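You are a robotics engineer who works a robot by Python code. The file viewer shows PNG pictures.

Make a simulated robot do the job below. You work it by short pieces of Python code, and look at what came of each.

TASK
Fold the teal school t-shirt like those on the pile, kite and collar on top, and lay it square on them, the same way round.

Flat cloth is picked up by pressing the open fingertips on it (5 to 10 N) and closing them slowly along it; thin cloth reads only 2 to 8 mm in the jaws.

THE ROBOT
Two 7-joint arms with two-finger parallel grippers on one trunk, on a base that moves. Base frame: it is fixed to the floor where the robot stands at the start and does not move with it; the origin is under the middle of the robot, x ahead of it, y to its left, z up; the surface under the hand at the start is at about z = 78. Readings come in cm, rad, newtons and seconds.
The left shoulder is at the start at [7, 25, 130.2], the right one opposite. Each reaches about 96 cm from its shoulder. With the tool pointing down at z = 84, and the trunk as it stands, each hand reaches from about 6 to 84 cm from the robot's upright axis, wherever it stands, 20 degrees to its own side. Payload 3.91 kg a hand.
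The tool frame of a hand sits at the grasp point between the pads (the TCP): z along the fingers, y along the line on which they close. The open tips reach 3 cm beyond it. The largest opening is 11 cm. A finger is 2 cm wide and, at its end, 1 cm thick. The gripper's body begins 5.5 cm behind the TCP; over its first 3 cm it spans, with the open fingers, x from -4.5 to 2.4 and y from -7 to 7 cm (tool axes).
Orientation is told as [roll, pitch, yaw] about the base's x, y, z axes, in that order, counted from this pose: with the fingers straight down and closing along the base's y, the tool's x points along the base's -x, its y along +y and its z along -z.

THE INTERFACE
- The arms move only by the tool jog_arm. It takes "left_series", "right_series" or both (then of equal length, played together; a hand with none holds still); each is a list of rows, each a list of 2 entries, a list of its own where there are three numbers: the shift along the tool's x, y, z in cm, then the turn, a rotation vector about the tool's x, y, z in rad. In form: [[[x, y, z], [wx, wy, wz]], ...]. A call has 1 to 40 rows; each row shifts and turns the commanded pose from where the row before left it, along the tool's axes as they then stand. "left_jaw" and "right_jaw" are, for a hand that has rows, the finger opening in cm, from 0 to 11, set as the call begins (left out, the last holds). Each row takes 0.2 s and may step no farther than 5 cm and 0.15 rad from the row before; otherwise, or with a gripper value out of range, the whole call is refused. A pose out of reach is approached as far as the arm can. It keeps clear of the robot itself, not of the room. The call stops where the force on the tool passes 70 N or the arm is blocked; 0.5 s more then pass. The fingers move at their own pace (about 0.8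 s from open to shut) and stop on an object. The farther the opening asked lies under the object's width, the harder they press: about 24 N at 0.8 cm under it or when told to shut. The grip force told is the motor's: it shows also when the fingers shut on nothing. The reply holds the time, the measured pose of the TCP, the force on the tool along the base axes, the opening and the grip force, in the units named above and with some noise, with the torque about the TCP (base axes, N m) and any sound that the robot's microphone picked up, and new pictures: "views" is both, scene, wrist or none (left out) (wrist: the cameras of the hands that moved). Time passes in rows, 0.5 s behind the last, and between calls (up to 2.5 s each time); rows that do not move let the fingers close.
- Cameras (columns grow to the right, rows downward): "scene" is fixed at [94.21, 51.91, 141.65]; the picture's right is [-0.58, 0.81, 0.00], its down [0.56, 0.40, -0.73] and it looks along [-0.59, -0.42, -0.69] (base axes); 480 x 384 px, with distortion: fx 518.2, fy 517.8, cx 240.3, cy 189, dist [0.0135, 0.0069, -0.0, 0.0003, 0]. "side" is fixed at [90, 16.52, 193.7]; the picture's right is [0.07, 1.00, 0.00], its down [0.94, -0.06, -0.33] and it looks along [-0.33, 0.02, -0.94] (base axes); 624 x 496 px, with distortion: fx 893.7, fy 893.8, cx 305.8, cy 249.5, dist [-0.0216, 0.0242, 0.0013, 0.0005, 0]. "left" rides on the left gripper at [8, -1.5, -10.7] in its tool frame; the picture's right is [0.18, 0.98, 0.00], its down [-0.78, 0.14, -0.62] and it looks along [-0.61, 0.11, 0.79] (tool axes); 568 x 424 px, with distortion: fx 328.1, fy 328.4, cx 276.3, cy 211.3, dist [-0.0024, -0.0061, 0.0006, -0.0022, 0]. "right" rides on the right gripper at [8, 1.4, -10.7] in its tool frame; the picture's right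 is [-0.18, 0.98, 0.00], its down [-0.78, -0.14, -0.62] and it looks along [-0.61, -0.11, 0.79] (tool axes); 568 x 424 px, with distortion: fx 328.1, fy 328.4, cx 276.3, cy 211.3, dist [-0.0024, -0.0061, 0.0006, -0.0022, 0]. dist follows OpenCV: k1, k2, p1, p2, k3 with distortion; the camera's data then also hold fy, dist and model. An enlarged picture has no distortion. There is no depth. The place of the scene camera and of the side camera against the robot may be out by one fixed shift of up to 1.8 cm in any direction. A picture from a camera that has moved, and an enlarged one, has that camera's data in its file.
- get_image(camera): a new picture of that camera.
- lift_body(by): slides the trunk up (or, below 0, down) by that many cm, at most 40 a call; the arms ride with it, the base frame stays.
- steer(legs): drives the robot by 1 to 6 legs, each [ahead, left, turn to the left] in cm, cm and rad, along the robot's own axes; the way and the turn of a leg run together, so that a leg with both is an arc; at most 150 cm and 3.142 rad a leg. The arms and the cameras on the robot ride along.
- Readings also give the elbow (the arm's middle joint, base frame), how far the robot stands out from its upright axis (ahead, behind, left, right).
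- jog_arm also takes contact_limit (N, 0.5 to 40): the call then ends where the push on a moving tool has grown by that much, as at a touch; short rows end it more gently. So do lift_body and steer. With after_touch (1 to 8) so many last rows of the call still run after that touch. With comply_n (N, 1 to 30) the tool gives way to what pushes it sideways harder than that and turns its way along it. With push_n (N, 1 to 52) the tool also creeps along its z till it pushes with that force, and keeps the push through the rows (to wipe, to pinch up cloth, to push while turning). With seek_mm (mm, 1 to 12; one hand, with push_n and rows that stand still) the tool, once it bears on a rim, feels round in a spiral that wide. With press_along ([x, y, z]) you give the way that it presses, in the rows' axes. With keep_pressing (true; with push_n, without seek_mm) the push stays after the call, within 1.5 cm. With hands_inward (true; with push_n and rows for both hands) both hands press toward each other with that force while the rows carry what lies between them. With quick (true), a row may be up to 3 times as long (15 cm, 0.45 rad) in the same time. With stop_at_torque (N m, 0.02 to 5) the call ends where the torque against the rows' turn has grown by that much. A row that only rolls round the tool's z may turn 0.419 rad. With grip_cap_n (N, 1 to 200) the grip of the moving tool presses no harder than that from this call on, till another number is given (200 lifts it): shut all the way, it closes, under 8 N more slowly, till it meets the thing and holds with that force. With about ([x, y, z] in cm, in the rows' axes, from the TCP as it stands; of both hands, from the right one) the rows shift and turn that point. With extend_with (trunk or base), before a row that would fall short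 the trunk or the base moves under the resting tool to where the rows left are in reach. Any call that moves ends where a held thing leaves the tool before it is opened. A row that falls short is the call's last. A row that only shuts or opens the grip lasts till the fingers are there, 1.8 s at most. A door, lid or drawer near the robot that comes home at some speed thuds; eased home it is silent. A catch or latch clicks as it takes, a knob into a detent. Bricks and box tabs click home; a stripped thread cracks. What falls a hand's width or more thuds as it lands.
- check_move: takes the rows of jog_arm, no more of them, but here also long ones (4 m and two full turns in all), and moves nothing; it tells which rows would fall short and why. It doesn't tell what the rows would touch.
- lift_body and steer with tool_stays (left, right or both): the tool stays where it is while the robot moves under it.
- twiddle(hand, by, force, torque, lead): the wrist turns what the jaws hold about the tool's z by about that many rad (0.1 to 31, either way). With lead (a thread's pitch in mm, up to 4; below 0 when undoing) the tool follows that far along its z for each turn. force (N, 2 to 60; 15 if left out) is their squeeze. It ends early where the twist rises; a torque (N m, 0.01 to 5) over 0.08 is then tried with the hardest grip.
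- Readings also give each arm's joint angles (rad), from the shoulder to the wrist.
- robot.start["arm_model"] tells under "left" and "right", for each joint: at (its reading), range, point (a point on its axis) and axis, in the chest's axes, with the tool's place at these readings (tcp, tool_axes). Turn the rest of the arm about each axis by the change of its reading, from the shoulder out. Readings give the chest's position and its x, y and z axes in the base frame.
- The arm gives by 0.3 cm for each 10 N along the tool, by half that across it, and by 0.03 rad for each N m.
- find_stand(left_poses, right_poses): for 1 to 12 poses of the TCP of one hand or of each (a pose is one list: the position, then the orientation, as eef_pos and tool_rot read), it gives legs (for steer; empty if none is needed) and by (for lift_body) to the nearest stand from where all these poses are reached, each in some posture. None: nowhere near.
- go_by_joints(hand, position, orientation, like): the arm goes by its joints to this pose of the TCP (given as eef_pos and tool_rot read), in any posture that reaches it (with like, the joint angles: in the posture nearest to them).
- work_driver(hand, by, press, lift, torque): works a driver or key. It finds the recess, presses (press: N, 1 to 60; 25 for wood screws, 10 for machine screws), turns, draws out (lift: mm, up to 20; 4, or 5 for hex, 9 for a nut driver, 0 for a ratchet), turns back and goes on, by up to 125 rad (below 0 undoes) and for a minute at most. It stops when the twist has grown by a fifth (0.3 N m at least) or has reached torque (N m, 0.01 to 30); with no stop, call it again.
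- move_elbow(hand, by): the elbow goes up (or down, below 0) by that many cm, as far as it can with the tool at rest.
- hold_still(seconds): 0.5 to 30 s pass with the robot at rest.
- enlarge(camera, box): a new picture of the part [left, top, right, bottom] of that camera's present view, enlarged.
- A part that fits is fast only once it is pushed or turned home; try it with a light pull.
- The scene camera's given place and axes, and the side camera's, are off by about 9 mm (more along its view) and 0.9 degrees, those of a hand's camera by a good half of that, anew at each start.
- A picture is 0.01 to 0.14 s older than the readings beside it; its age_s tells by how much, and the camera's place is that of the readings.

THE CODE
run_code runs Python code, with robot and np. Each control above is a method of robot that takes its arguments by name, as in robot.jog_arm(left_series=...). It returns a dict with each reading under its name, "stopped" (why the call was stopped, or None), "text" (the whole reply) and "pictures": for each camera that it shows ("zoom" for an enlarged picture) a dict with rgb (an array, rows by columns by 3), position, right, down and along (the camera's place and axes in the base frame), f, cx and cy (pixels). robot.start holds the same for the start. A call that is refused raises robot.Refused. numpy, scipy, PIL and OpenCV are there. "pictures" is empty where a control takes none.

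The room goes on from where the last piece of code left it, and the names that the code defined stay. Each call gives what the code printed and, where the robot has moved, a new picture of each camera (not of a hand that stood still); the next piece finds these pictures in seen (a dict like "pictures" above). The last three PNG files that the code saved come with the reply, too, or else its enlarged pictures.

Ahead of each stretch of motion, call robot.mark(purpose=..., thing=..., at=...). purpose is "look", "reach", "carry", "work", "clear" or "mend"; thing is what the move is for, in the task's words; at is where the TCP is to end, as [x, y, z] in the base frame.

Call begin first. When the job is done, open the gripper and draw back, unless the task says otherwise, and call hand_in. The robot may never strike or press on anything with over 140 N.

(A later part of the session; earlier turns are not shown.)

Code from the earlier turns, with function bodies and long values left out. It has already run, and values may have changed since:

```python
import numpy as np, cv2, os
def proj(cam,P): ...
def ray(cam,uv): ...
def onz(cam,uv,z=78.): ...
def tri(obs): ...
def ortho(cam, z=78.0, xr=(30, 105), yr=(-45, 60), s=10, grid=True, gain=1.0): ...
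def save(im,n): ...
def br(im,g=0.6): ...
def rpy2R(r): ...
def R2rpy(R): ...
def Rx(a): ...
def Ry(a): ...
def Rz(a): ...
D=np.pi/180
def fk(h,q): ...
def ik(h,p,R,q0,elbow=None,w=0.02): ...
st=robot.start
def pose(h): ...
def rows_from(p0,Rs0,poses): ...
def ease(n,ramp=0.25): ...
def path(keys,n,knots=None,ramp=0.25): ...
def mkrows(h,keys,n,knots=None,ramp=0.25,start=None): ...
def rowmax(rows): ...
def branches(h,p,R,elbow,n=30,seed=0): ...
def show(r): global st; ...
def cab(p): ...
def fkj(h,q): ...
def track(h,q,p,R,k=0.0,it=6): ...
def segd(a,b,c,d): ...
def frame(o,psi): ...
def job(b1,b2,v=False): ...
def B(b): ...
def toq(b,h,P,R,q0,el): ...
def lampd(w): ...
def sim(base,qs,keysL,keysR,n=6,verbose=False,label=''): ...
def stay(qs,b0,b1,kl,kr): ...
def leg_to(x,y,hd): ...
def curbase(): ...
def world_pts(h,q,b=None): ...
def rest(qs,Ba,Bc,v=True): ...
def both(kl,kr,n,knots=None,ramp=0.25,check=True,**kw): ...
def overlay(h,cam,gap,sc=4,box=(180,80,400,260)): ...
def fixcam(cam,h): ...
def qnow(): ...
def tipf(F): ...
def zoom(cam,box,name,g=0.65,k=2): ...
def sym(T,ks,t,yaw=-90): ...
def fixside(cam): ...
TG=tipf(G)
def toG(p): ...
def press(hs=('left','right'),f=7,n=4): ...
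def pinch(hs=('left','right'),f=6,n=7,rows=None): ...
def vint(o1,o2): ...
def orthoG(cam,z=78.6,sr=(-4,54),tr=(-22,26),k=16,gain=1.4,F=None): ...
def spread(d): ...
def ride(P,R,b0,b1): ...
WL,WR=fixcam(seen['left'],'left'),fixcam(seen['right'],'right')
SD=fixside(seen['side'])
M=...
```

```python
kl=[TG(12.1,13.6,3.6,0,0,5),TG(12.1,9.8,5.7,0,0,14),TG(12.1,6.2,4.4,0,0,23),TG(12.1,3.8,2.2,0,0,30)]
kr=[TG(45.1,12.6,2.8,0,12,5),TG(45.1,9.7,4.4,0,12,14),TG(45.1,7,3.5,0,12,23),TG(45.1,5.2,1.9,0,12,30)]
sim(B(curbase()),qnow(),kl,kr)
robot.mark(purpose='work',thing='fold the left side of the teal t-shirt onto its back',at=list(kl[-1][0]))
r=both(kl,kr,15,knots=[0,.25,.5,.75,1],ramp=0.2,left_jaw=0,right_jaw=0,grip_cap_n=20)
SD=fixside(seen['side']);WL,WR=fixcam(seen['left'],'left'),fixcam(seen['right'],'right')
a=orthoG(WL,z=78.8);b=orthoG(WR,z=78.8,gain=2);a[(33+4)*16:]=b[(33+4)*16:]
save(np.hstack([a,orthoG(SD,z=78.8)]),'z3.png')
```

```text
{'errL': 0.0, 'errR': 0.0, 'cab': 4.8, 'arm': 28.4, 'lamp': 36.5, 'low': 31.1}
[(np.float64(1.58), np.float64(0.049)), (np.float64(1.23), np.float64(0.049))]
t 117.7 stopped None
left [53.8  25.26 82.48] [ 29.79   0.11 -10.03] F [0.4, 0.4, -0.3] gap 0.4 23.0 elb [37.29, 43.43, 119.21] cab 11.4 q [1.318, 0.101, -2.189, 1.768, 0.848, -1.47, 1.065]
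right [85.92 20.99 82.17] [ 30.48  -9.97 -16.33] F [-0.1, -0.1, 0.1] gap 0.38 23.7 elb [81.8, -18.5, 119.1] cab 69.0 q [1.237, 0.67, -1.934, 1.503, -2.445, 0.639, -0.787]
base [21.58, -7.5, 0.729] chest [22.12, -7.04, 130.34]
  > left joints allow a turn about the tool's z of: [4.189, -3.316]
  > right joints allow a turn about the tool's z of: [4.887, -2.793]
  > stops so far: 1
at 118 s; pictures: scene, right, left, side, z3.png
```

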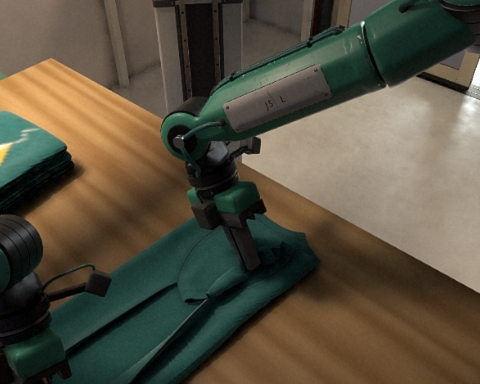

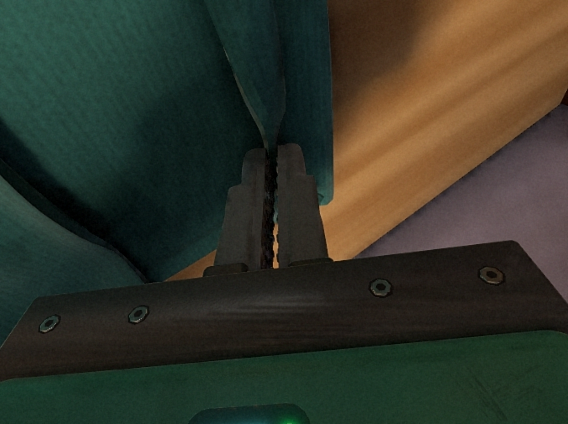

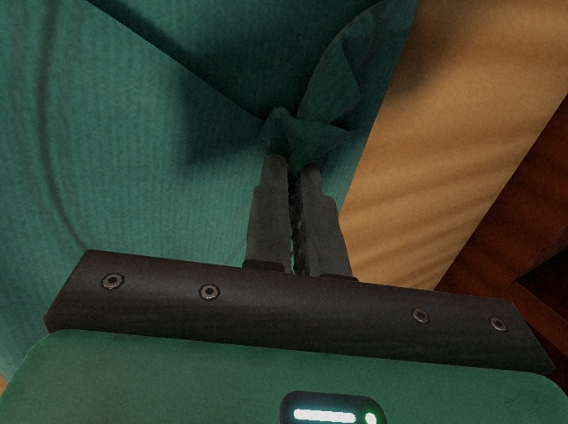

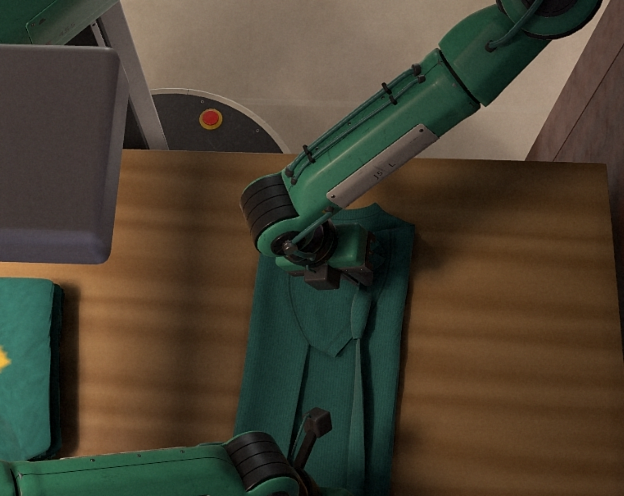

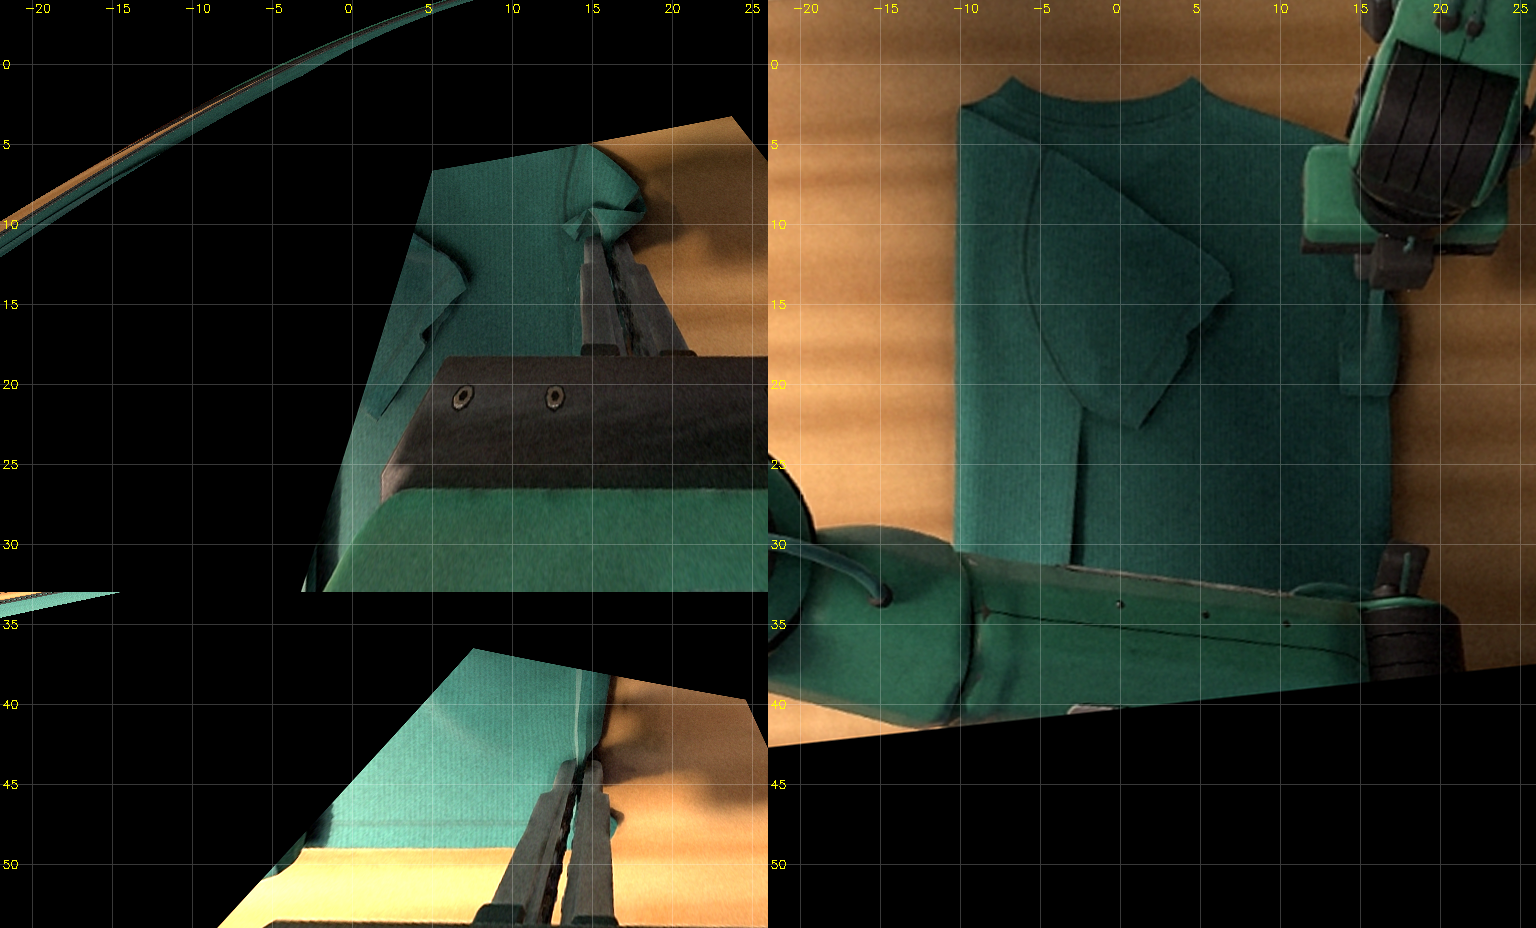

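```python
def cams(): return fixside(seen['side']),fixcam(seen['left'],'left'),fixcam(seen['right'],'right')
SD,WL,WR=cams()
for n,c,p,z in (('lf',SD,(415,227),78.7),('lf',SD,(408,300),78.8),('lf',SD,(398,400),78.8),('lf',SD,(391,490),78.8),('rf',SD,(253,295),78.8),('rf',SD,(237,425),78.8),('lfWL',WL,(418,2),78.8),('lfWL',WL,(341,210),78.8),('lfWR',WR,(328,2),78.9),('lfWR',WR,(332,195),78.9)):
    print(n,toG(onz(c,p,z)))
zoom('side',[230,180,450,420],'z1.png');zoom('scene',[130,190,340,384],'z2.png')
```

```text
lf [ 3.8  10.23 78.7 ]
lf [14.2   9.99 78.8 ]
lf [27.47  9.66 78.8 ]
lf [38.58  9.62 78.8 ]
rf [ 15.72 -10.35  78.8 ]
rf [ 32.79 -10.18  78.8 ]
lfWL [ 4.35  9.64 78.8 ]
lfWL [16.38  9.71 78.8 ]
lfWR [39.43  9.26 78.9 ]
lfWR [50.44  8.71 78.9 ]
at 118 s; pictures: z1.png, z2.png
```

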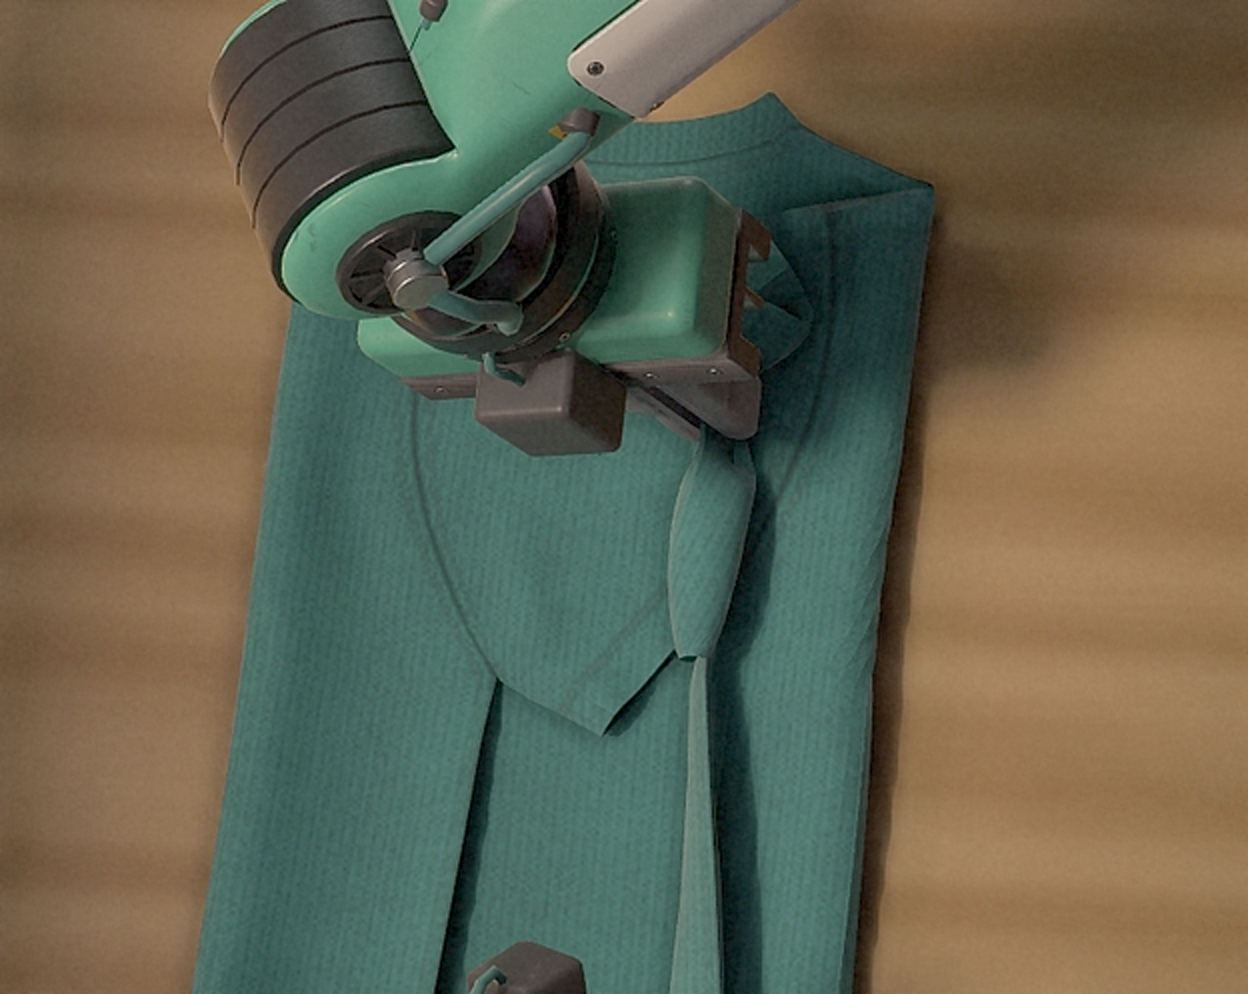

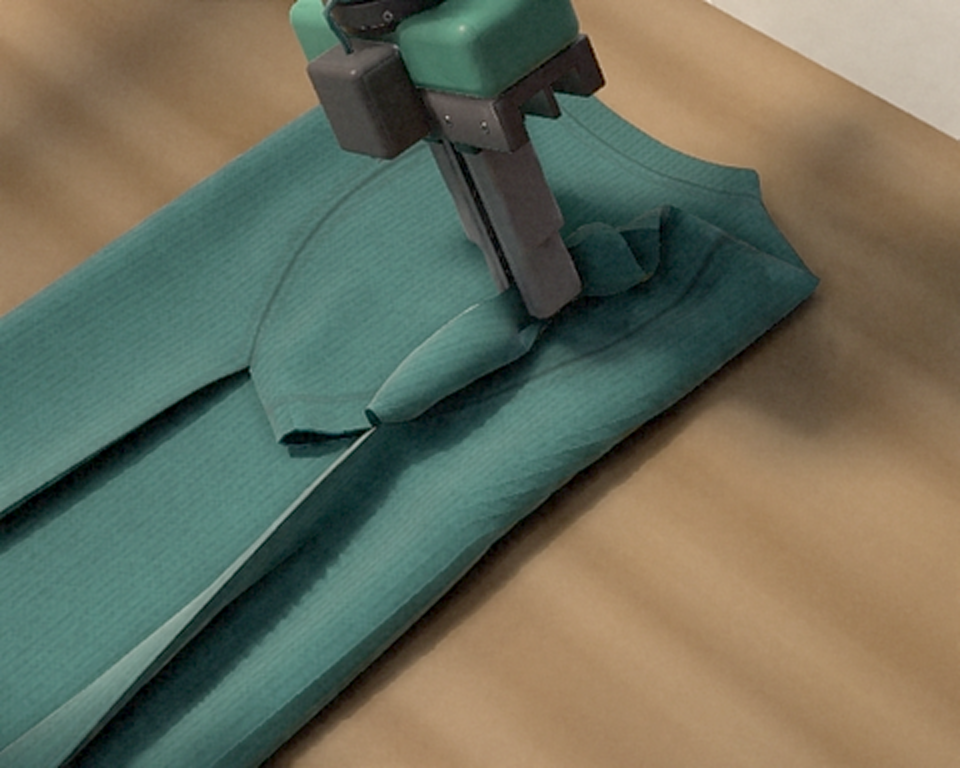

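```python
r=both([TG(12.1,1.9,2.2,0,0,30)],[TG(45.1,4.4,1.9,0,12,30)],4,check=False)
kl=[TG(12.1,0.4,2.9,0,0,28),TG(12.1,-1,5,0,0,16),TG(12.1,1.5,6,0,0,0)]
kr=[TG(45.1,3,2.6,0,12,28),TG(45.1,1.6,4.8,0,11,16),TG(45.3,3.5,6,0,10,0)]
robot.mark(purpose='clear',thing='left side of the teal t-shirt',at=list(kl[-1][0]))
r=both(kl,kr,8,ramp=0.3,left_jaw=3.6,right_jaw=3.6)
```

```text
[(np.float64(0.56), np.float64(0.001)), (np.float64(0.23), np.float64(0.003))]
t 119.4 stopped None
left [53.49 23.41 82.8 ] [29.74  0.17 -9.97] F [0.5, -0.1, -0.5] gap 0.4 24.5 elb [38.12, 42.4, 119.12] cab 12.3 q [1.311, 0.068, -2.19, 1.778, 0.859, -1.492, 1.098]
right [85.79 20.37 82.4 ] [ 30.48 -10.31 -15.93] F [-0.2, 0.1, 0.0] gap 0.38 23.3 elb [81.89, -19.1, 119.29] cab 69.5 q [1.237, 0.686, -1.934, 1.524, -2.457, 0.642, -0.785]
base [21.58, -7.5, 0.729] chest [22.15, -7.08, 130.45]
  > left joints allow a turn about the tool's z of: [4.363, -3.316]
  > right joints allow a turn about the tool's z of: [4.887, -2.793]
  > stops so far: 1
[(np.float64(1.39), np.float64(0.102)), (np.float64(1.28), np.float64(0.106))]
t 122.2 stopped None
left [53.66 24.5  86.99] [ 0.4  -0.29 -9.8 ] F [0.0, -0.7, 0.0] gap 3.6 0.1 elb [30.49, 49.31, 121.29] cab 6.2 q [1.351, 0.333, -1.988, 1.838, 1.201, -1.171, 0.728]
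right [86.24 20.71 87.02] [  0.23 -10.08  -9.91] F [-0.1, -0.2, 0.0] gap 3.58 0.1 elb [81.79, -11.13, 124.5] cab 61.6 q [1.429, 0.508, -2.011, 1.354, -1.789, 1.087, -1.264]
base [21.58, -7.5, 0.729] chest [22.12, -6.99, 130.43]
  > left joints allow a turn about the tool's z of: [3.84, -3.142]
  > right joints allow a turn about the tool's z of: [4.363, -1.745]
  > stops so far: 1
at 122 s; pictures: scene, right, left, side
```

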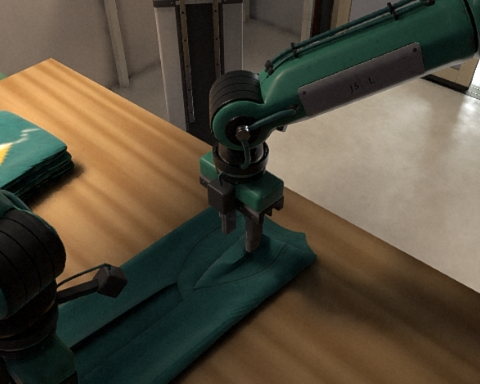

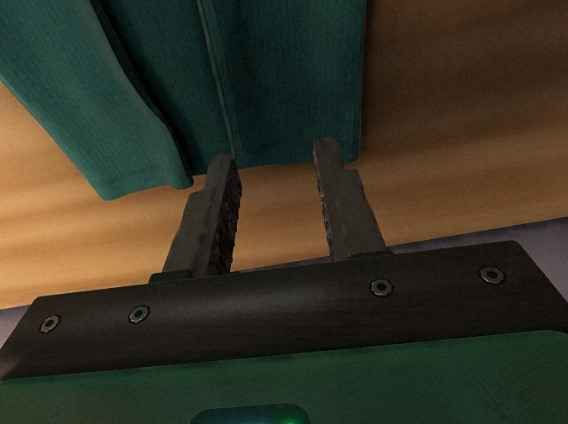

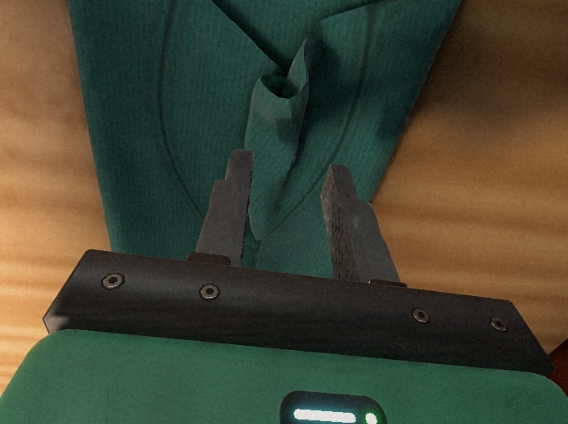

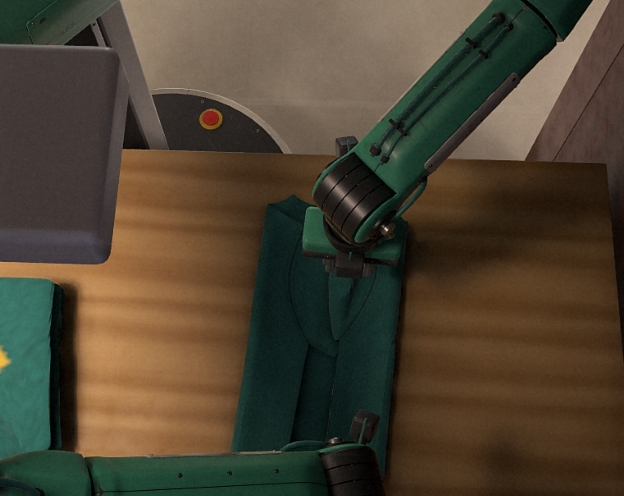

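```python
SD,WL,WR=cams()
a=orthoG(WL,z=78.8);b=orthoG(WR,z=78.8,gain=2);a[(33+4)*16:]=b[(33+4)*16:]
save(np.hstack([a,orthoG(SD,z=78.8)]),'z3.png')
zoom('left',[170,0,400,250],'z1.png',0.55);zoom('scene',[150,210,330,330],'z2.png',0.55)
```

```text
at 122 s; pictures: z3.png, z1.png, z2.png
```

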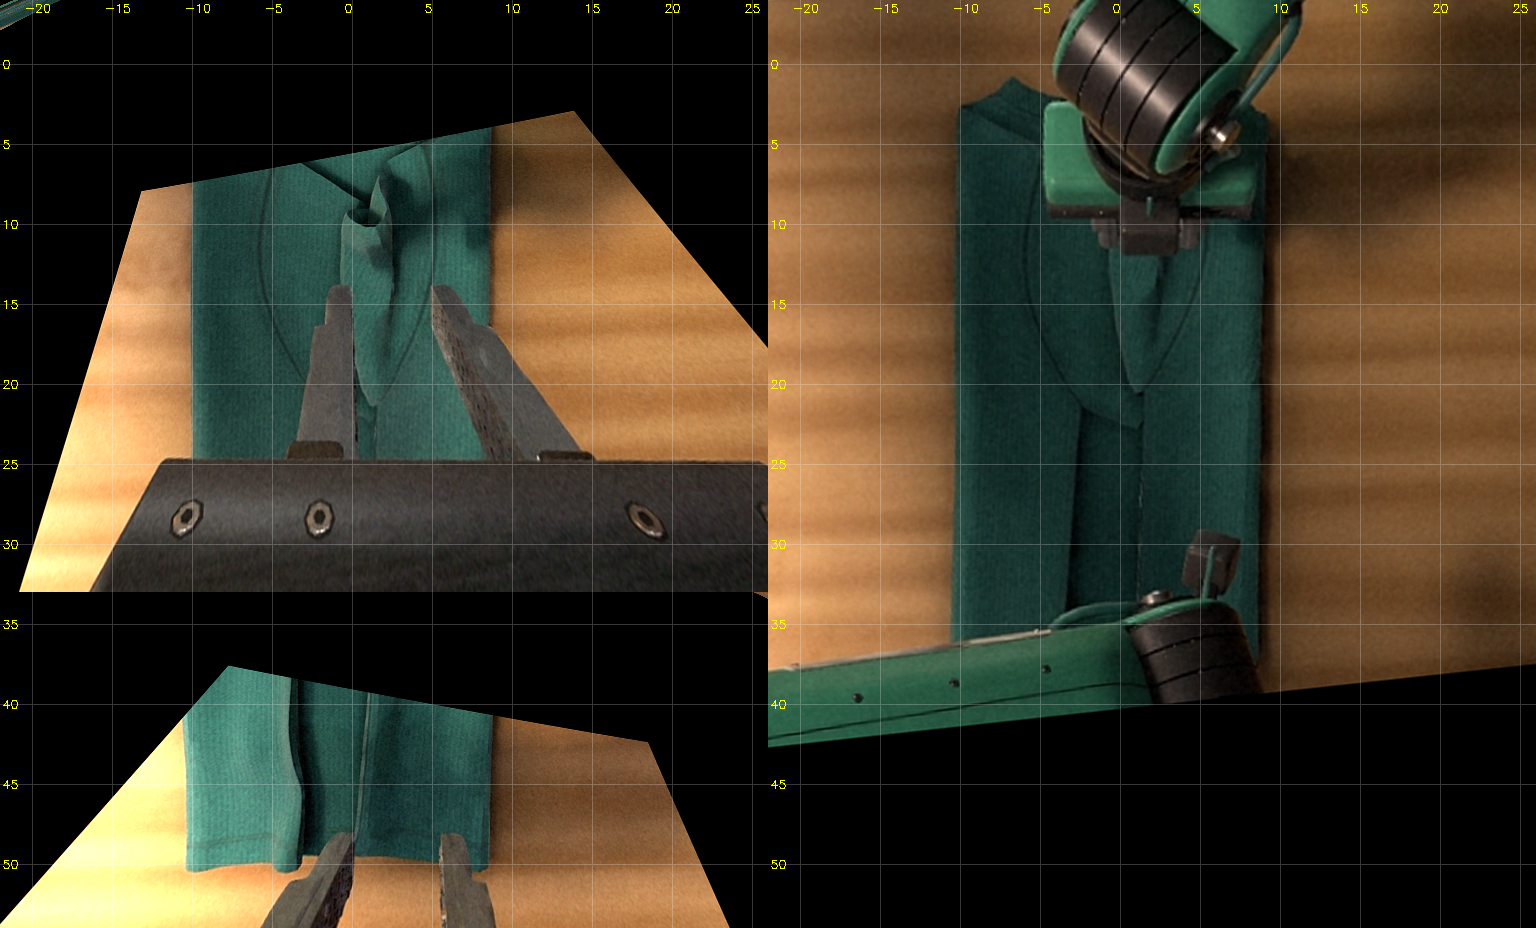

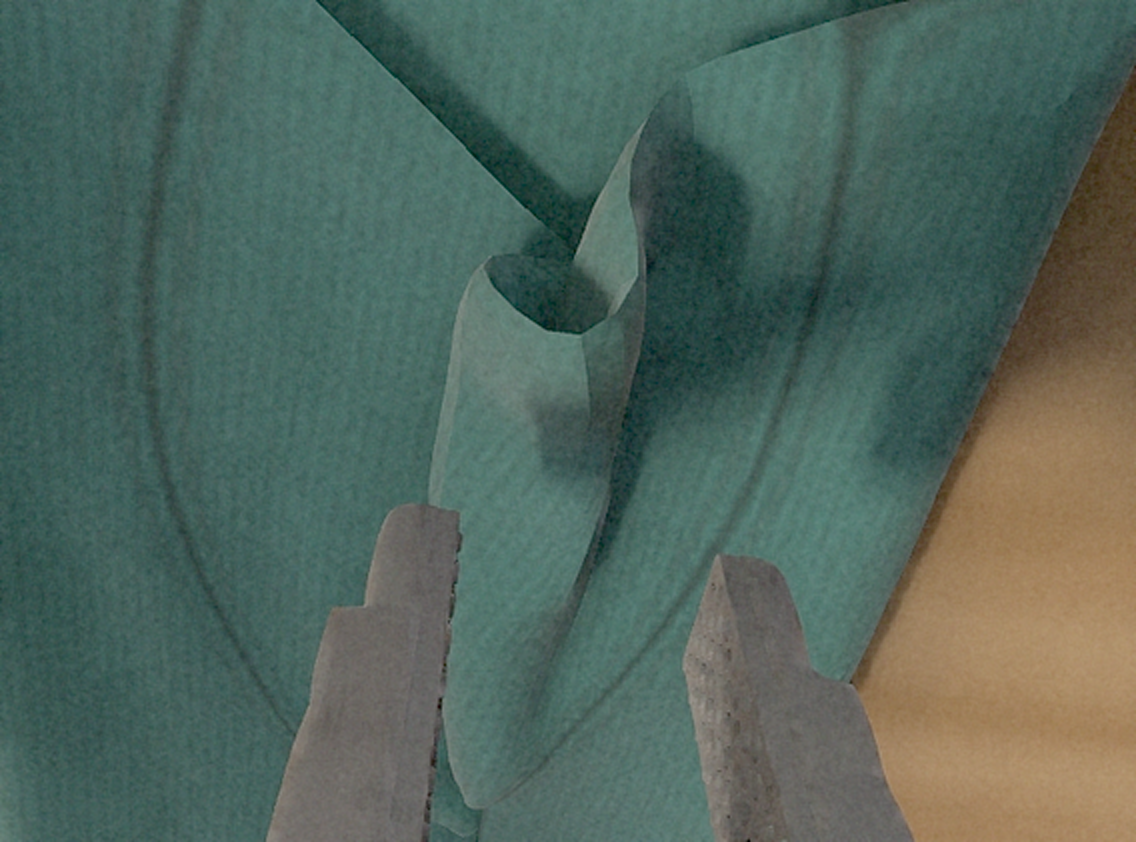

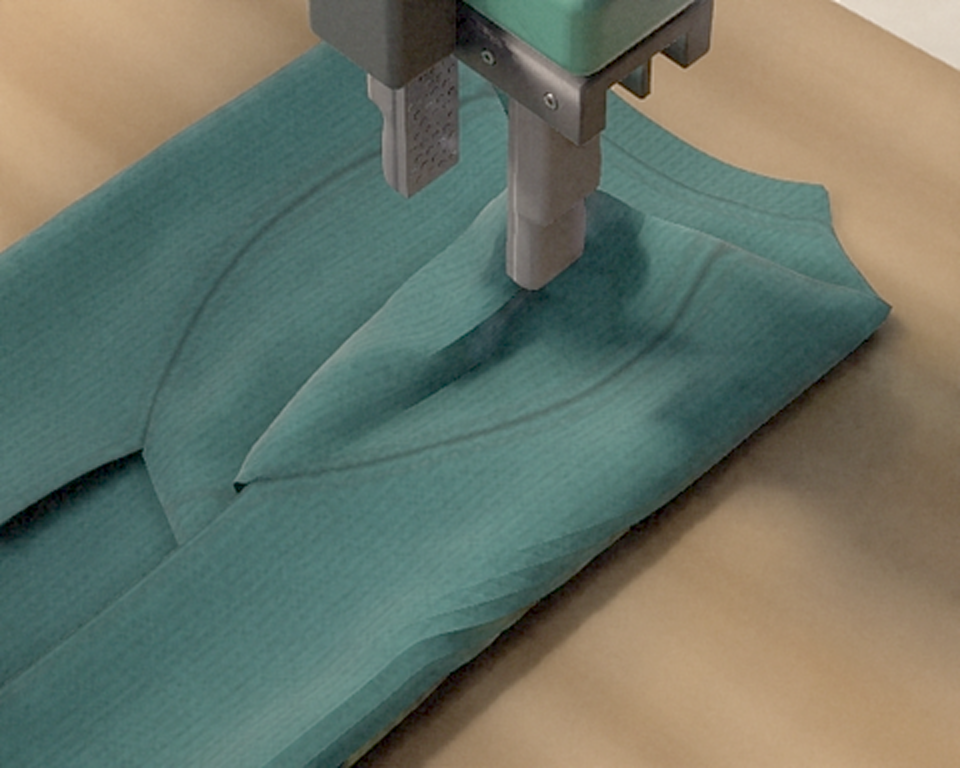

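```python
kl=[TG(11,5,3.5,0,0,-7),TG(10.8,5.5,0.8,0,0,-7)]
robot.mark(purpose='work',thing='smooth the folded left sleeve of the teal t-shirt',at=list(kl[-1][0]))
r=both(kl,None,7,ramp=0.25,left_jaw=1.3)
r=press(('left',),f=4,n=6)
assert st['left_contact_force'][2]>2
r=robot.jog_arm(left_series=spread(-4.35),push_n=4,left_jaw=10);show(r)
```

```text
[(np.float64(1.47), np.float64(0.035))]
t 124.1 stopped None
left [53.06 28.95 81.76] [ -7.1    0.   -10.03] F [0.4, -0.9, -0.1] gap 1.3 0.0 elb [26.8, 50.39, 118.21] cab 5.5 q [1.258, 0.421, -1.972, 1.688, 1.306, -1.042, 0.457]
right [86.23 20.71 87.02] [  0.23 -10.08  -9.91] F [-0.1, -0.2, 0.0] gap 3.58 0.1 elb [81.79, -11.13, 124.5] cab 61.6 q [1.429, 0.508, -2.011, 1.354, -1.789, 1.087, -1.264]
base [21.58, -7.5, 0.729] chest [22.1, -6.97, 130.43]
  > left joints allow a turn about the tool's z of: [3.491, -2.618]
  > stops so far: 1
t 125.6 stopped None
left [53.13 28.95 81.37] [ -7.1    0.   -10.03] F [-0.4, -0.3, 5.4] gap 1.3 0.1 elb [26.8, 50.31, 118.0] cab 5.5 q [1.251, 0.417, -1.974, 1.677, 1.302, -1.038, 0.456]
right [86.22 20.7  87.02] [  0.23 -10.08  -9.91] F [-0.1, 0.0, -0.1] gap 3.58 0.1 elb [81.79, -11.13, 124.5] cab 61.6 q [1.429, 0.508, -2.011, 1.354, -1.789, 1.087, -1.264]
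base [21.58, -7.5, 0.729] chest [22.08, -6.99, 130.43]
  > left_mean force: [0.25, -0.6, 1.96]
  > right_mean force: [-0.17, -0.08, -0.07]
  > left joints allow a turn about the tool's z of: [3.491, -2.618]
  > stops so far: 1
t 126.8 stopped None
left [52.32 24.75 81.92] [ -6.82   0.17 -10.08] F [0.5, 0.2, 2.1] gap 9.95 0.2 elb [28.11, 49.38, 117.3] cab 6.3 q [1.237, 0.377, -1.974, 1.747, 1.241, -1.072, 0.581]
right [86.22 20.72 87.01] [  0.23 -10.08  -9.91] F [0.0, -0.2, 0.0] gap 3.58 0.0 elb [81.79, -11.13, 124.5] cab 61.6 q [1.429, 0.508, -2.011, 1.354, -1.789, 1.087, -1.264]
base [21.58, -7.5, 0.729] chest [22.1, -6.98, 130.42]
  > left joints allow a turn about the tool's z of: [3.665, -3.491]
  > stops so far: 1
at 127 s; pictures: scene, left, side
```

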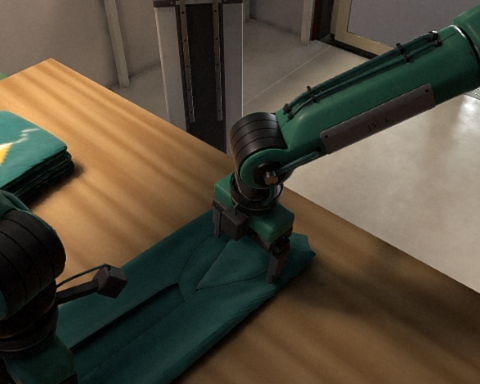

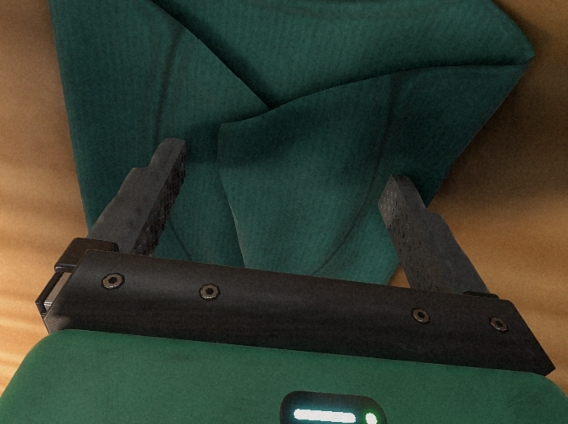

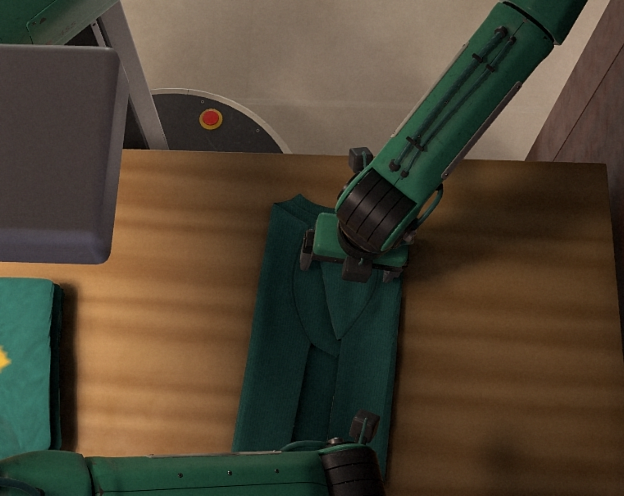

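```python
SD,WL,WR=cams();WR=fixcam(robot.get_image(camera='right')['pictures']['right'],'right')
a=orthoG(WL,z=78.8);b=orthoG(WR,z=78.8,gain=2);a[(33+4)*16:]=b[(33+4)*16:]
save(np.hstack([a,orthoG(SD,z=78.8)]),'z3.png')
Pf=frame((51.6,-22.6),-1*D);TP=tipf(Pf)
for Bd in ((22,-9.5,20,130),(21,-9.5,15,130)):
    qs=stay(qnow(),curbase(),Bd,TG(8,7,6,-30),TG(35,-5,6,-30))
    c=-0.3
    ks=[(4.2,5,0),(4.2,0,0),(14,11,0),(27,19,0),(40,11,4),(47,3,8),(52,1,8),(40,6,0),(28.5,5,0),(28.5,0,0),(31,27,0)]
    kl=[TG(s,c+7.7,h,-90,f,-10) for s,h,f in ks];kr=[TG(s,c-7.7,h,-90,f,14) for s,h,f in ks]
    qs=sim(B(Bd),qs,kl,kr,verbose=True,label='half')
    ks=[(30,31,0),(30,25,0),(15,17,0),(3,7,0)]
    kl=[TP(s,7,h,-90,f,-10) for s,h,f in ks];kr=[TP(s,-7,h,-90,f,14) for s,h,f in ks]
    qs=sim(B(Bd),qs,kl,kr,verbose=True,label='carry')
```

```text
L [ 1.55  1.07 -2.35  2.08  1.29 -0.8  -1.04] [ 27.18  55.36 128.32]  R [ 1.06 -0.04 -1.9   1.84 -2.35  1.31  1.  ] [ 67.99 -15.8  110.04] lamp 39
    L [ 1.44  1.   -2.36  1.98  1.24 -0.71 -1.01] [ 29.61  54.61 125.78]  R [ 1.   -0.04 -1.96  1.75 -2.41  1.23  0.98] [ 66.68 -16.22 107.85] lamp 46
    L [ 1.65  0.91 -2.24  1.97  1.55 -0.91 -1.09] [ 33.48  53.63 130.98]  R [ 1.22  0.13 -1.8   1.91 -2.17  1.27  0.84] [ 72.95 -21.14 115.97] lamp 42
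    L [ 1.72  0.68 -2.08  1.7   1.82 -1.07 -1.21] [ 41.43  49.45 133.89]  R [ 1.38  0.32 -1.68  1.86 -1.91  1.25  0.54] [ 76.01 -28.05 122.69] lamp 36
    L [ 1.5   0.39 -2.01  1.19  1.87 -1.01 -1.39] [ 50.27  41.65 126.75]  R [ 1.31  0.37 -1.73  1.56 -1.94  1.09  0.24] [ 75.51 -30.41 119.98] lamp 36
    L [ 1.3   0.16 -1.95  0.71  1.92 -0.96 -1.63] [ 53.92  33.54 118.97]  R [ 1.22  0.32 -1.77  1.28 -1.99  0.95  0.09] [ 74.33 -28.82 116.37] lamp 39
    L [ 1.19 -0.08 -1.72  0.21  1.82 -1.04 -1.87] [ 55.89  23.95 115.01]  R [ 1.19  0.29 -1.74  1.08 -1.9   0.9  -0.1 ] [ 73.82 -27.43 115.29] lamp 41
    L [ 1.33  0.34 -1.84  1.03  1.74 -1.13 -1.45] [ 50.54  39.68 120.53]  R [ 1.23  0.35 -1.74  1.45 -1.89  1.02  0.13] [ 74.65 -29.87 117.13] lamp 41
    L [ 1.35  0.61 -1.92  1.47  1.61 -1.02 -1.26] [ 43.2   47.47 122.19]  R [ 1.19  0.29 -1.79  1.66 -2.09  1.07  0.46] [ 73.83 -27.76 115.24] lamp 41
    L [ 1.27  0.57 -1.93  1.38  1.6  -0.96 -1.3 ] [ 43.87  46.09 119.35]  R [ 1.12  0.27 -1.82  1.56 -2.13  1.    0.43] [ 72.64 -27.11 112.68] lamp 42
    L [ 1.66  0.67 -1.8   1.61  1.81 -1.34 -1.2 ] [ 42.29  48.99 132.79]  R [ 1.49  0.37 -1.58  1.83 -1.75  1.33  0.43] [ 76.67 -29.78 127.17] lamp 31
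   half {'errL': 1.3, 'errR': 0.0, 'cab': 0.4, 'arm': 16.5, 'lamp': 31.1, 'low': 20.8}
    L [ 1.68 -0.27 -1.72  1.07  1.86 -1.33 -0.63] [ 59.48  17.1  134.07]  R [ 1.53  1.4  -1.51  2.01 -1.43  1.39 -0.61] [ 58.48 -64.56 129.71] lamp 29
    L [ 1.6  -0.28 -1.78  1.06  1.81 -1.26 -0.64] [ 59.68  16.8  130.8 ]  R [ 1.44  1.39 -1.58  1.99 -1.51  1.25 -0.62] [ 58.69 -64.4  128.75] lamp 30
    L [ 1.58 -0.16 -1.93  1.6   1.61 -1.04 -0.19] [ 59.28  21.79 129.78]  R [ 1.26  1.54 -1.74  2.37 -1.84  1.02 -0.36] [ 53.06 -67.47 128.71] lamp 32
    L [ 1.45 -0.2  -2.14  1.81  1.27 -0.91  0.2 ] [ 59.09  20.29 124.63]  R [ 0.97  1.46 -1.99  2.46 -2.51  0.82  0.08] [ 54.64 -66.5  125.81] lamp 34
   carry {'errL': 0.0, 'errR': 0.0, 'cab': 8.1, 'arm': 15.2, 'lamp': 29.1, 'low': 37.6}
    L [ 1.55  1.18 -2.36  2.11  1.26 -0.8  -1.02] [ 27.51  55.63 128.38]  R [ 1.08 -0.1  -1.92  1.79 -2.31  1.27  0.93] [ 65.78 -17.49 110.83] lamp 40
    L [ 1.43  1.09 -2.37  2.01  1.2  -0.7  -0.98] [ 30.41  54.87 126.12]  R [ 1.01 -0.1  -1.98  1.7  -2.37  1.19  0.91] [ 64.43 -17.77 108.56] lamp 46
    L [ 1.66  1.02 -2.26  2.01  1.52 -0.91 -1.07] [ 33.81  54.07 130.93]  R [ 1.24  0.05 -1.81  1.84 -2.13  1.24  0.76] [ 70.32 -22.59 116.58] lamp 42
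    L [ 1.73  0.79 -2.11  1.74  1.8  -1.07 -1.18] [ 41.87  50.06 133.97]  R [ 1.39  0.22 -1.68  1.76 -1.88  1.24  0.45] [ 73.09 -28.74 122.92] lamp 36
    L [ 1.52  0.5  -2.03  1.25  1.87 -0.98 -1.36] [ 50.95  42.49 127.38]  R [ 1.31  0.25 -1.73  1.44 -1.9   1.09  0.15] [ 72.51 -30.18 119.86] lamp 36
    L [ 1.32  0.29 -1.96  0.8   1.92 -0.93 -1.58] [ 54.65  35.1  119.83]  R [ 1.22  0.19 -1.77  1.14 -1.93  0.95 -0.02] [ 71.11 -28.02 116.02] lamp 39
    L [ 1.21  0.02 -1.87  0.25  2.01 -1.04 -1.86] [ 57.12  24.85 115.43]  R [ 1.18  0.14 -1.73  0.91 -1.84  0.9  -0.23] [ 70.31 -25.93 114.73] lamp 43
    L [ 1.42  0.43 -2.02  1.09  1.89 -1.02 -1.44] [ 52.39  40.07 123.79]  R [ 1.23  0.23 -1.73  1.33 -1.85  1.02  0.03] [ 71.55 -29.47 116.85] lamp 42
    L [ 1.48  0.67 -2.14  1.52  1.73 -0.88 -1.25] [ 46.    47.13 126.32]  R [ 1.2   0.19 -1.8   1.56 -2.03  1.06  0.37] [ 70.88 -28.15 115.37] lamp 42
    L [ 1.39  0.62 -2.14  1.42  1.73 -0.82 -1.28] [ 46.91  45.82 123.21]  R [ 1.13  0.17 -1.83  1.47 -2.07  0.99  0.34] [ 69.66 -27.41 112.77] lamp 43
    L [ 1.82  0.74 -2.03  1.65  1.92 -1.21 -1.22] [ 43.23  48.67 137.06]  R [ 1.5   0.26 -1.59  1.73 -1.72  1.32  0.35] [ 73.73 -30.22 127.33] lamp 31
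   half {'errL': 0.6, 'errR': 0.0, 'cab': 0.1, 'arm': 16.5, 'lamp': 31.1, 'low': 21.6}
    L [ 1.79 -0.19 -1.88  1.13  2.03 -1.21 -0.63] [ 60.15  16.9  137.92]  R [ 1.53  1.24 -1.52  1.91 -1.43  1.39 -0.63] [ 57.92 -64.1  129.52] lamp 26
    L [ 1.7  -0.21 -1.94  1.12  1.98 -1.14 -0.64] [ 60.67  16.47 134.64]  R [ 1.44  1.23 -1.57  1.9  -1.5   1.28 -0.64] [ 58.03 -63.97 128.05] lamp 26
    L [ 1.74 -0.15 -2.1   1.64  1.77 -0.84 -0.18] [ 60.41  18.98 135.9 ]  R [ 1.27  1.4  -1.7   2.29 -1.81  1.06 -0.38] [ 52.1  -67.63 127.09] lamp 28
    L [ 1.66 -0.27 -2.3   1.84  1.35 -0.65  0.34] [ 60.84  14.38 132.15]  R [ 0.98  1.36 -1.9   2.41 -2.38  0.87 -0.03] [ 51.58 -67.49 123.88] lamp 28
   carry {'errL': 0.0, 'errR': 0.0, 'cab': 8.5, 'arm': 15.2, 'lamp': 25.9, 'low': 36.9}
at 127 s; pictures: z3.png
```

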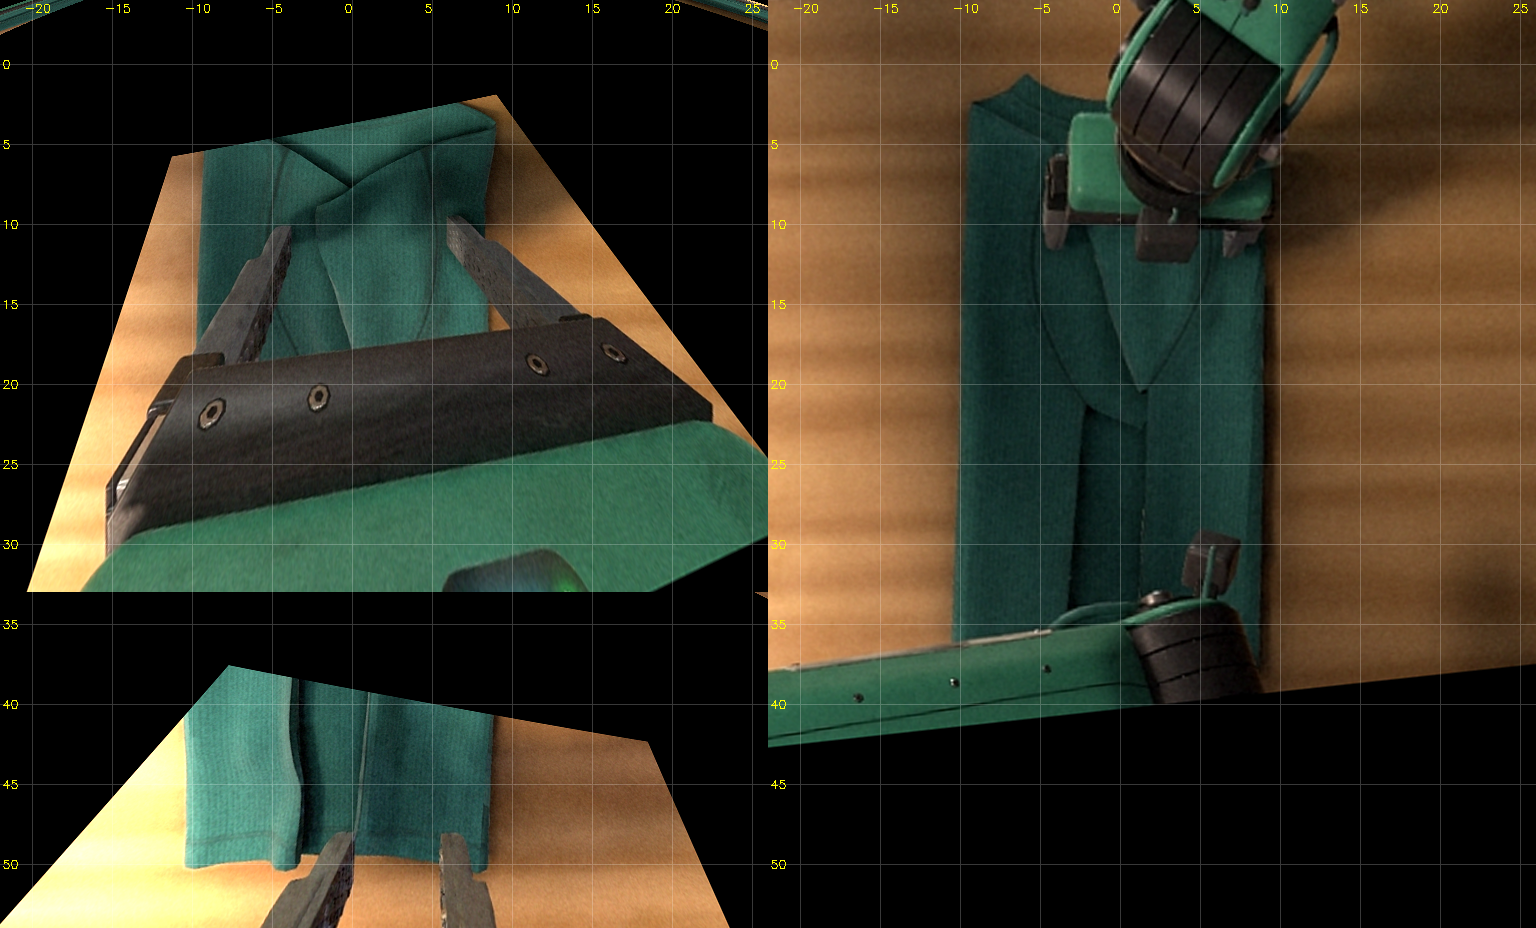

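```python
kl=[TG(4.8,7.5,10,-90,0,-10)];kr=[TG(25,-8,10,-45,5,8),TG(4.3,-7.7,10,-90,0,14)]
Bd=(23.5,-10.5,19,130)
qs=sim(B(curbase()),qnow(),[TG(8,5,8,-45,0,-8)]+kl,kr,verbose=True)
for u in (0.25,0.5,0.75,1):
    b=tuple(np.array(curbase())+(np.array(Bd)-np.array(curbase()))*u);q2=stay(qs,curbase(),b,kl[-1],kr[-1]);print(u,'cab',cab(world_pts('left',q2['left'],b)[2][3]))
b=(23.5,-10.5,19,124)
sim(B(b),q2,[TG(4.8,7.5,4,-90,0,-10),TG(4.8,7.5,0,-90,0,-10),TG(14,7.5,11,-90,0,-10),TG(27,7,19,-90,0,-10),TG(47,7,3,-90,5,-10),TG(51,7,1,-90,6,-10)],[TG(4.3,-7.7,4,-90,0,14),TG(4.3,-7.7,0,-90,0,14),TG(14,-8,11,-90,0,14),TG(27,-8,19,-90,0,14),TG(47,-8.5,3,-90,5,14),TG(51,-8.5,1,-90,6,14)],verbose=True)
```

```text
L [ 1.41  0.5  -2.01  1.87  1.4  -1.06 -0.28] [ 24.98  52.65 124.12]  R [ 1.36  0.66 -1.96  2.09 -2.16  1.2   0.15] [ 82.91 -17.51 123.1 ] lamp 33
    L [ 1.48  0.61 -2.05  1.92  1.48 -1.03 -1.16] [ 21.2   54.27 126.68]  R [ 1.04  0.31 -1.79  2.18 -2.43  1.5   1.27] [ 75.45  -7.15 110.56] lamp 37
    {'errL': 0.0, 'errR': 0.0, 'cab': 2.1, 'arm': 16.2, 'lamp': 33.0, 'low': 23.6}
0.25 cab 1.3498961263877973
0.5 cab 0.8854642915402806
0.75 cab 0.7832368991975045
1 cab 1.119111461136015
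    L [ 1.53  1.24 -2.19  2.18  1.33 -0.98 -1.12] [ 23.05  55.09 122.49]  R [ 1.06 -0.09 -1.8   1.88 -2.31  1.43  0.98] [ 68.6  -15.68 104.34] lamp 51
    L [ 1.46  1.19 -2.21  2.11  1.28 -0.89 -1.1 ] [ 25.08  54.89 121.11]  R [ 1.01 -0.09 -1.86  1.82 -2.36  1.37  0.96] [ 67.77 -16.24 102.68] lamp 51
    L [ 1.66  1.07 -2.07  2.08  1.56 -1.1  -1.12] [ 29.87  54.27 124.99]  R [ 1.21  0.08 -1.66  1.95 -2.12  1.43  0.83] [ 73.72 -21.14 109.99] lamp 47
    L [ 1.74  0.8  -1.94  1.79  1.8  -1.23 -1.17] [ 39.9   50.47 128.29]  R [ 1.36  0.27 -1.5   1.88 -1.88  1.43  0.54] [ 76.88 -27.97 116.01] lamp 42
    L [ 1.39  0.29 -1.88  0.92  1.84 -1.07 -1.5 ] [ 54.57  36.55 116.6 ]  R [ 1.2   0.35 -1.6   1.38 -1.98  1.12  0.05] [ 75.52 -31.57 110.39] lamp 43
    L [ 1.32  0.13 -1.84  0.61  1.88 -1.1  -1.65] [ 56.95  30.9  113.89]  R [ 1.19  0.32 -1.59  1.24 -1.96  1.07 -0.06] [ 75.26 -30.74 109.76] lamp 46
    {'errL': 0.0, 'errR': 0.0, 'cab': 1.1, 'arm': 16.2, 'lamp': 42.2, 'low': 15.7}
at 127 s; pictures: none, as the robot has not moved
```

```python
Bd=(23.5,-11.3,19,130)
robot.mark(purpose='reach',thing='shoulders of the teal t-shirt',at=list(TG(4.8,7.5,10,-90,0,-10)[0]))
P,R=pose('left');r=both([(P+[0,0,3.5],R)],None,3,check=False)
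kl=[TG(7.5,5,8,-45,0,-9),TG(4.8,7.5,10,-90,0,-10)];kr=[TG(26,-6,10,-45,5,8),TG(4.3,-7.7,10,-90,0,14)]
r=both(kl,kr,17,knots=[0,0.5,1],ramp=0.2,left_jaw=3.8,right_jaw=3.8)
assert r['stopped'] is None and cab(r['left_elbow'])>1
r=robot.steer(legs=[leg_to(*Bd[:3])],tool_stays='both');show(r)
```

```text
[(np.float64(1.28), np.float64(0.0))]
t 127.9 stopped None
left [52.31 24.71 85.37] [ -6.82   0.17 -10.08] F [0.2, -0.4, -0.3] gap 9.95 0.0 elb [27.81, 50.2, 119.1] cab 5.5 q [1.283, 0.398, -1.944, 1.813, 1.272, -1.119, 0.599]
right [86.25 20.7  87.02] [  0.23 -10.08  -9.91] F [-0.2, 0.0, -0.1] gap 3.58 0.0 elb [81.79, -11.13, 124.5] cab 61.6 q [1.429, 0.508, -2.011, 1.354, -1.789, 1.087, -1.264]
base [21.58, -7.5, 0.729] chest [22.11, -6.98, 130.42]
  > left joints allow a turn about the tool's z of: [3.665, -3.316]
  > stops so far: 1
[(np.float64(0.92), np.float64(0.108)), (np.float64(3.12), np.float64(0.113))]
t 132.2 stopped None
left [47.65 32.14 90.92] [  0.23 -10.2  -99.81] F [0.3, -0.6, 0.1] gap 3.75 0.1 elb [20.81, 54.42, 126.21] cab 2.0 q [1.468, 0.616, -2.025, 1.936, 1.459, -1.045, -1.148]
right [44.2  16.21 90.86] [   0.     13.81 -100.21] F [0.0, -0.1, 0.0] gap 3.88 0.0 elb [75.09, -7.3, 110.3] cab 58.4 q [1.03, 0.316, -1.782, 2.189, -2.44, 1.508, 1.267]
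base [21.58, -7.5, 0.729] chest [21.94, -6.94, 130.49]
  > left joints allow a turn about the tool's z of: [1.745, -4.189]
  > right joints allow a turn about the tool's z of: [2.269, -5.236]
  > stops so far: 1
t 136.3 stopped None
left [47.68 32.17 90.93] [   0.11  -10.37 -100.1 ] F [0.1, -0.6, 0.0] gap 3.75 0.1 elb [22.59, 54.81, 128.3] cab 1.4 q [1.499, 1.265, -2.152, 2.19, 1.321, -0.984, -1.131]
right [44.2  16.17 90.82] [   0.23   13.58 -100.21] F [-0.1, -0.2, 0.3] gap 3.88 0.1 elb [68.41, -15.61, 110.09] cab 67.4 q [1.042, -0.106, -1.799, 1.873, -2.323, 1.452, 0.986]
base [23.66, -11.27, 0.33] chest [23.83, -10.78, 130.35]
  > stops so far: 1
at 136 s; pictures: scene, right, left, side
```

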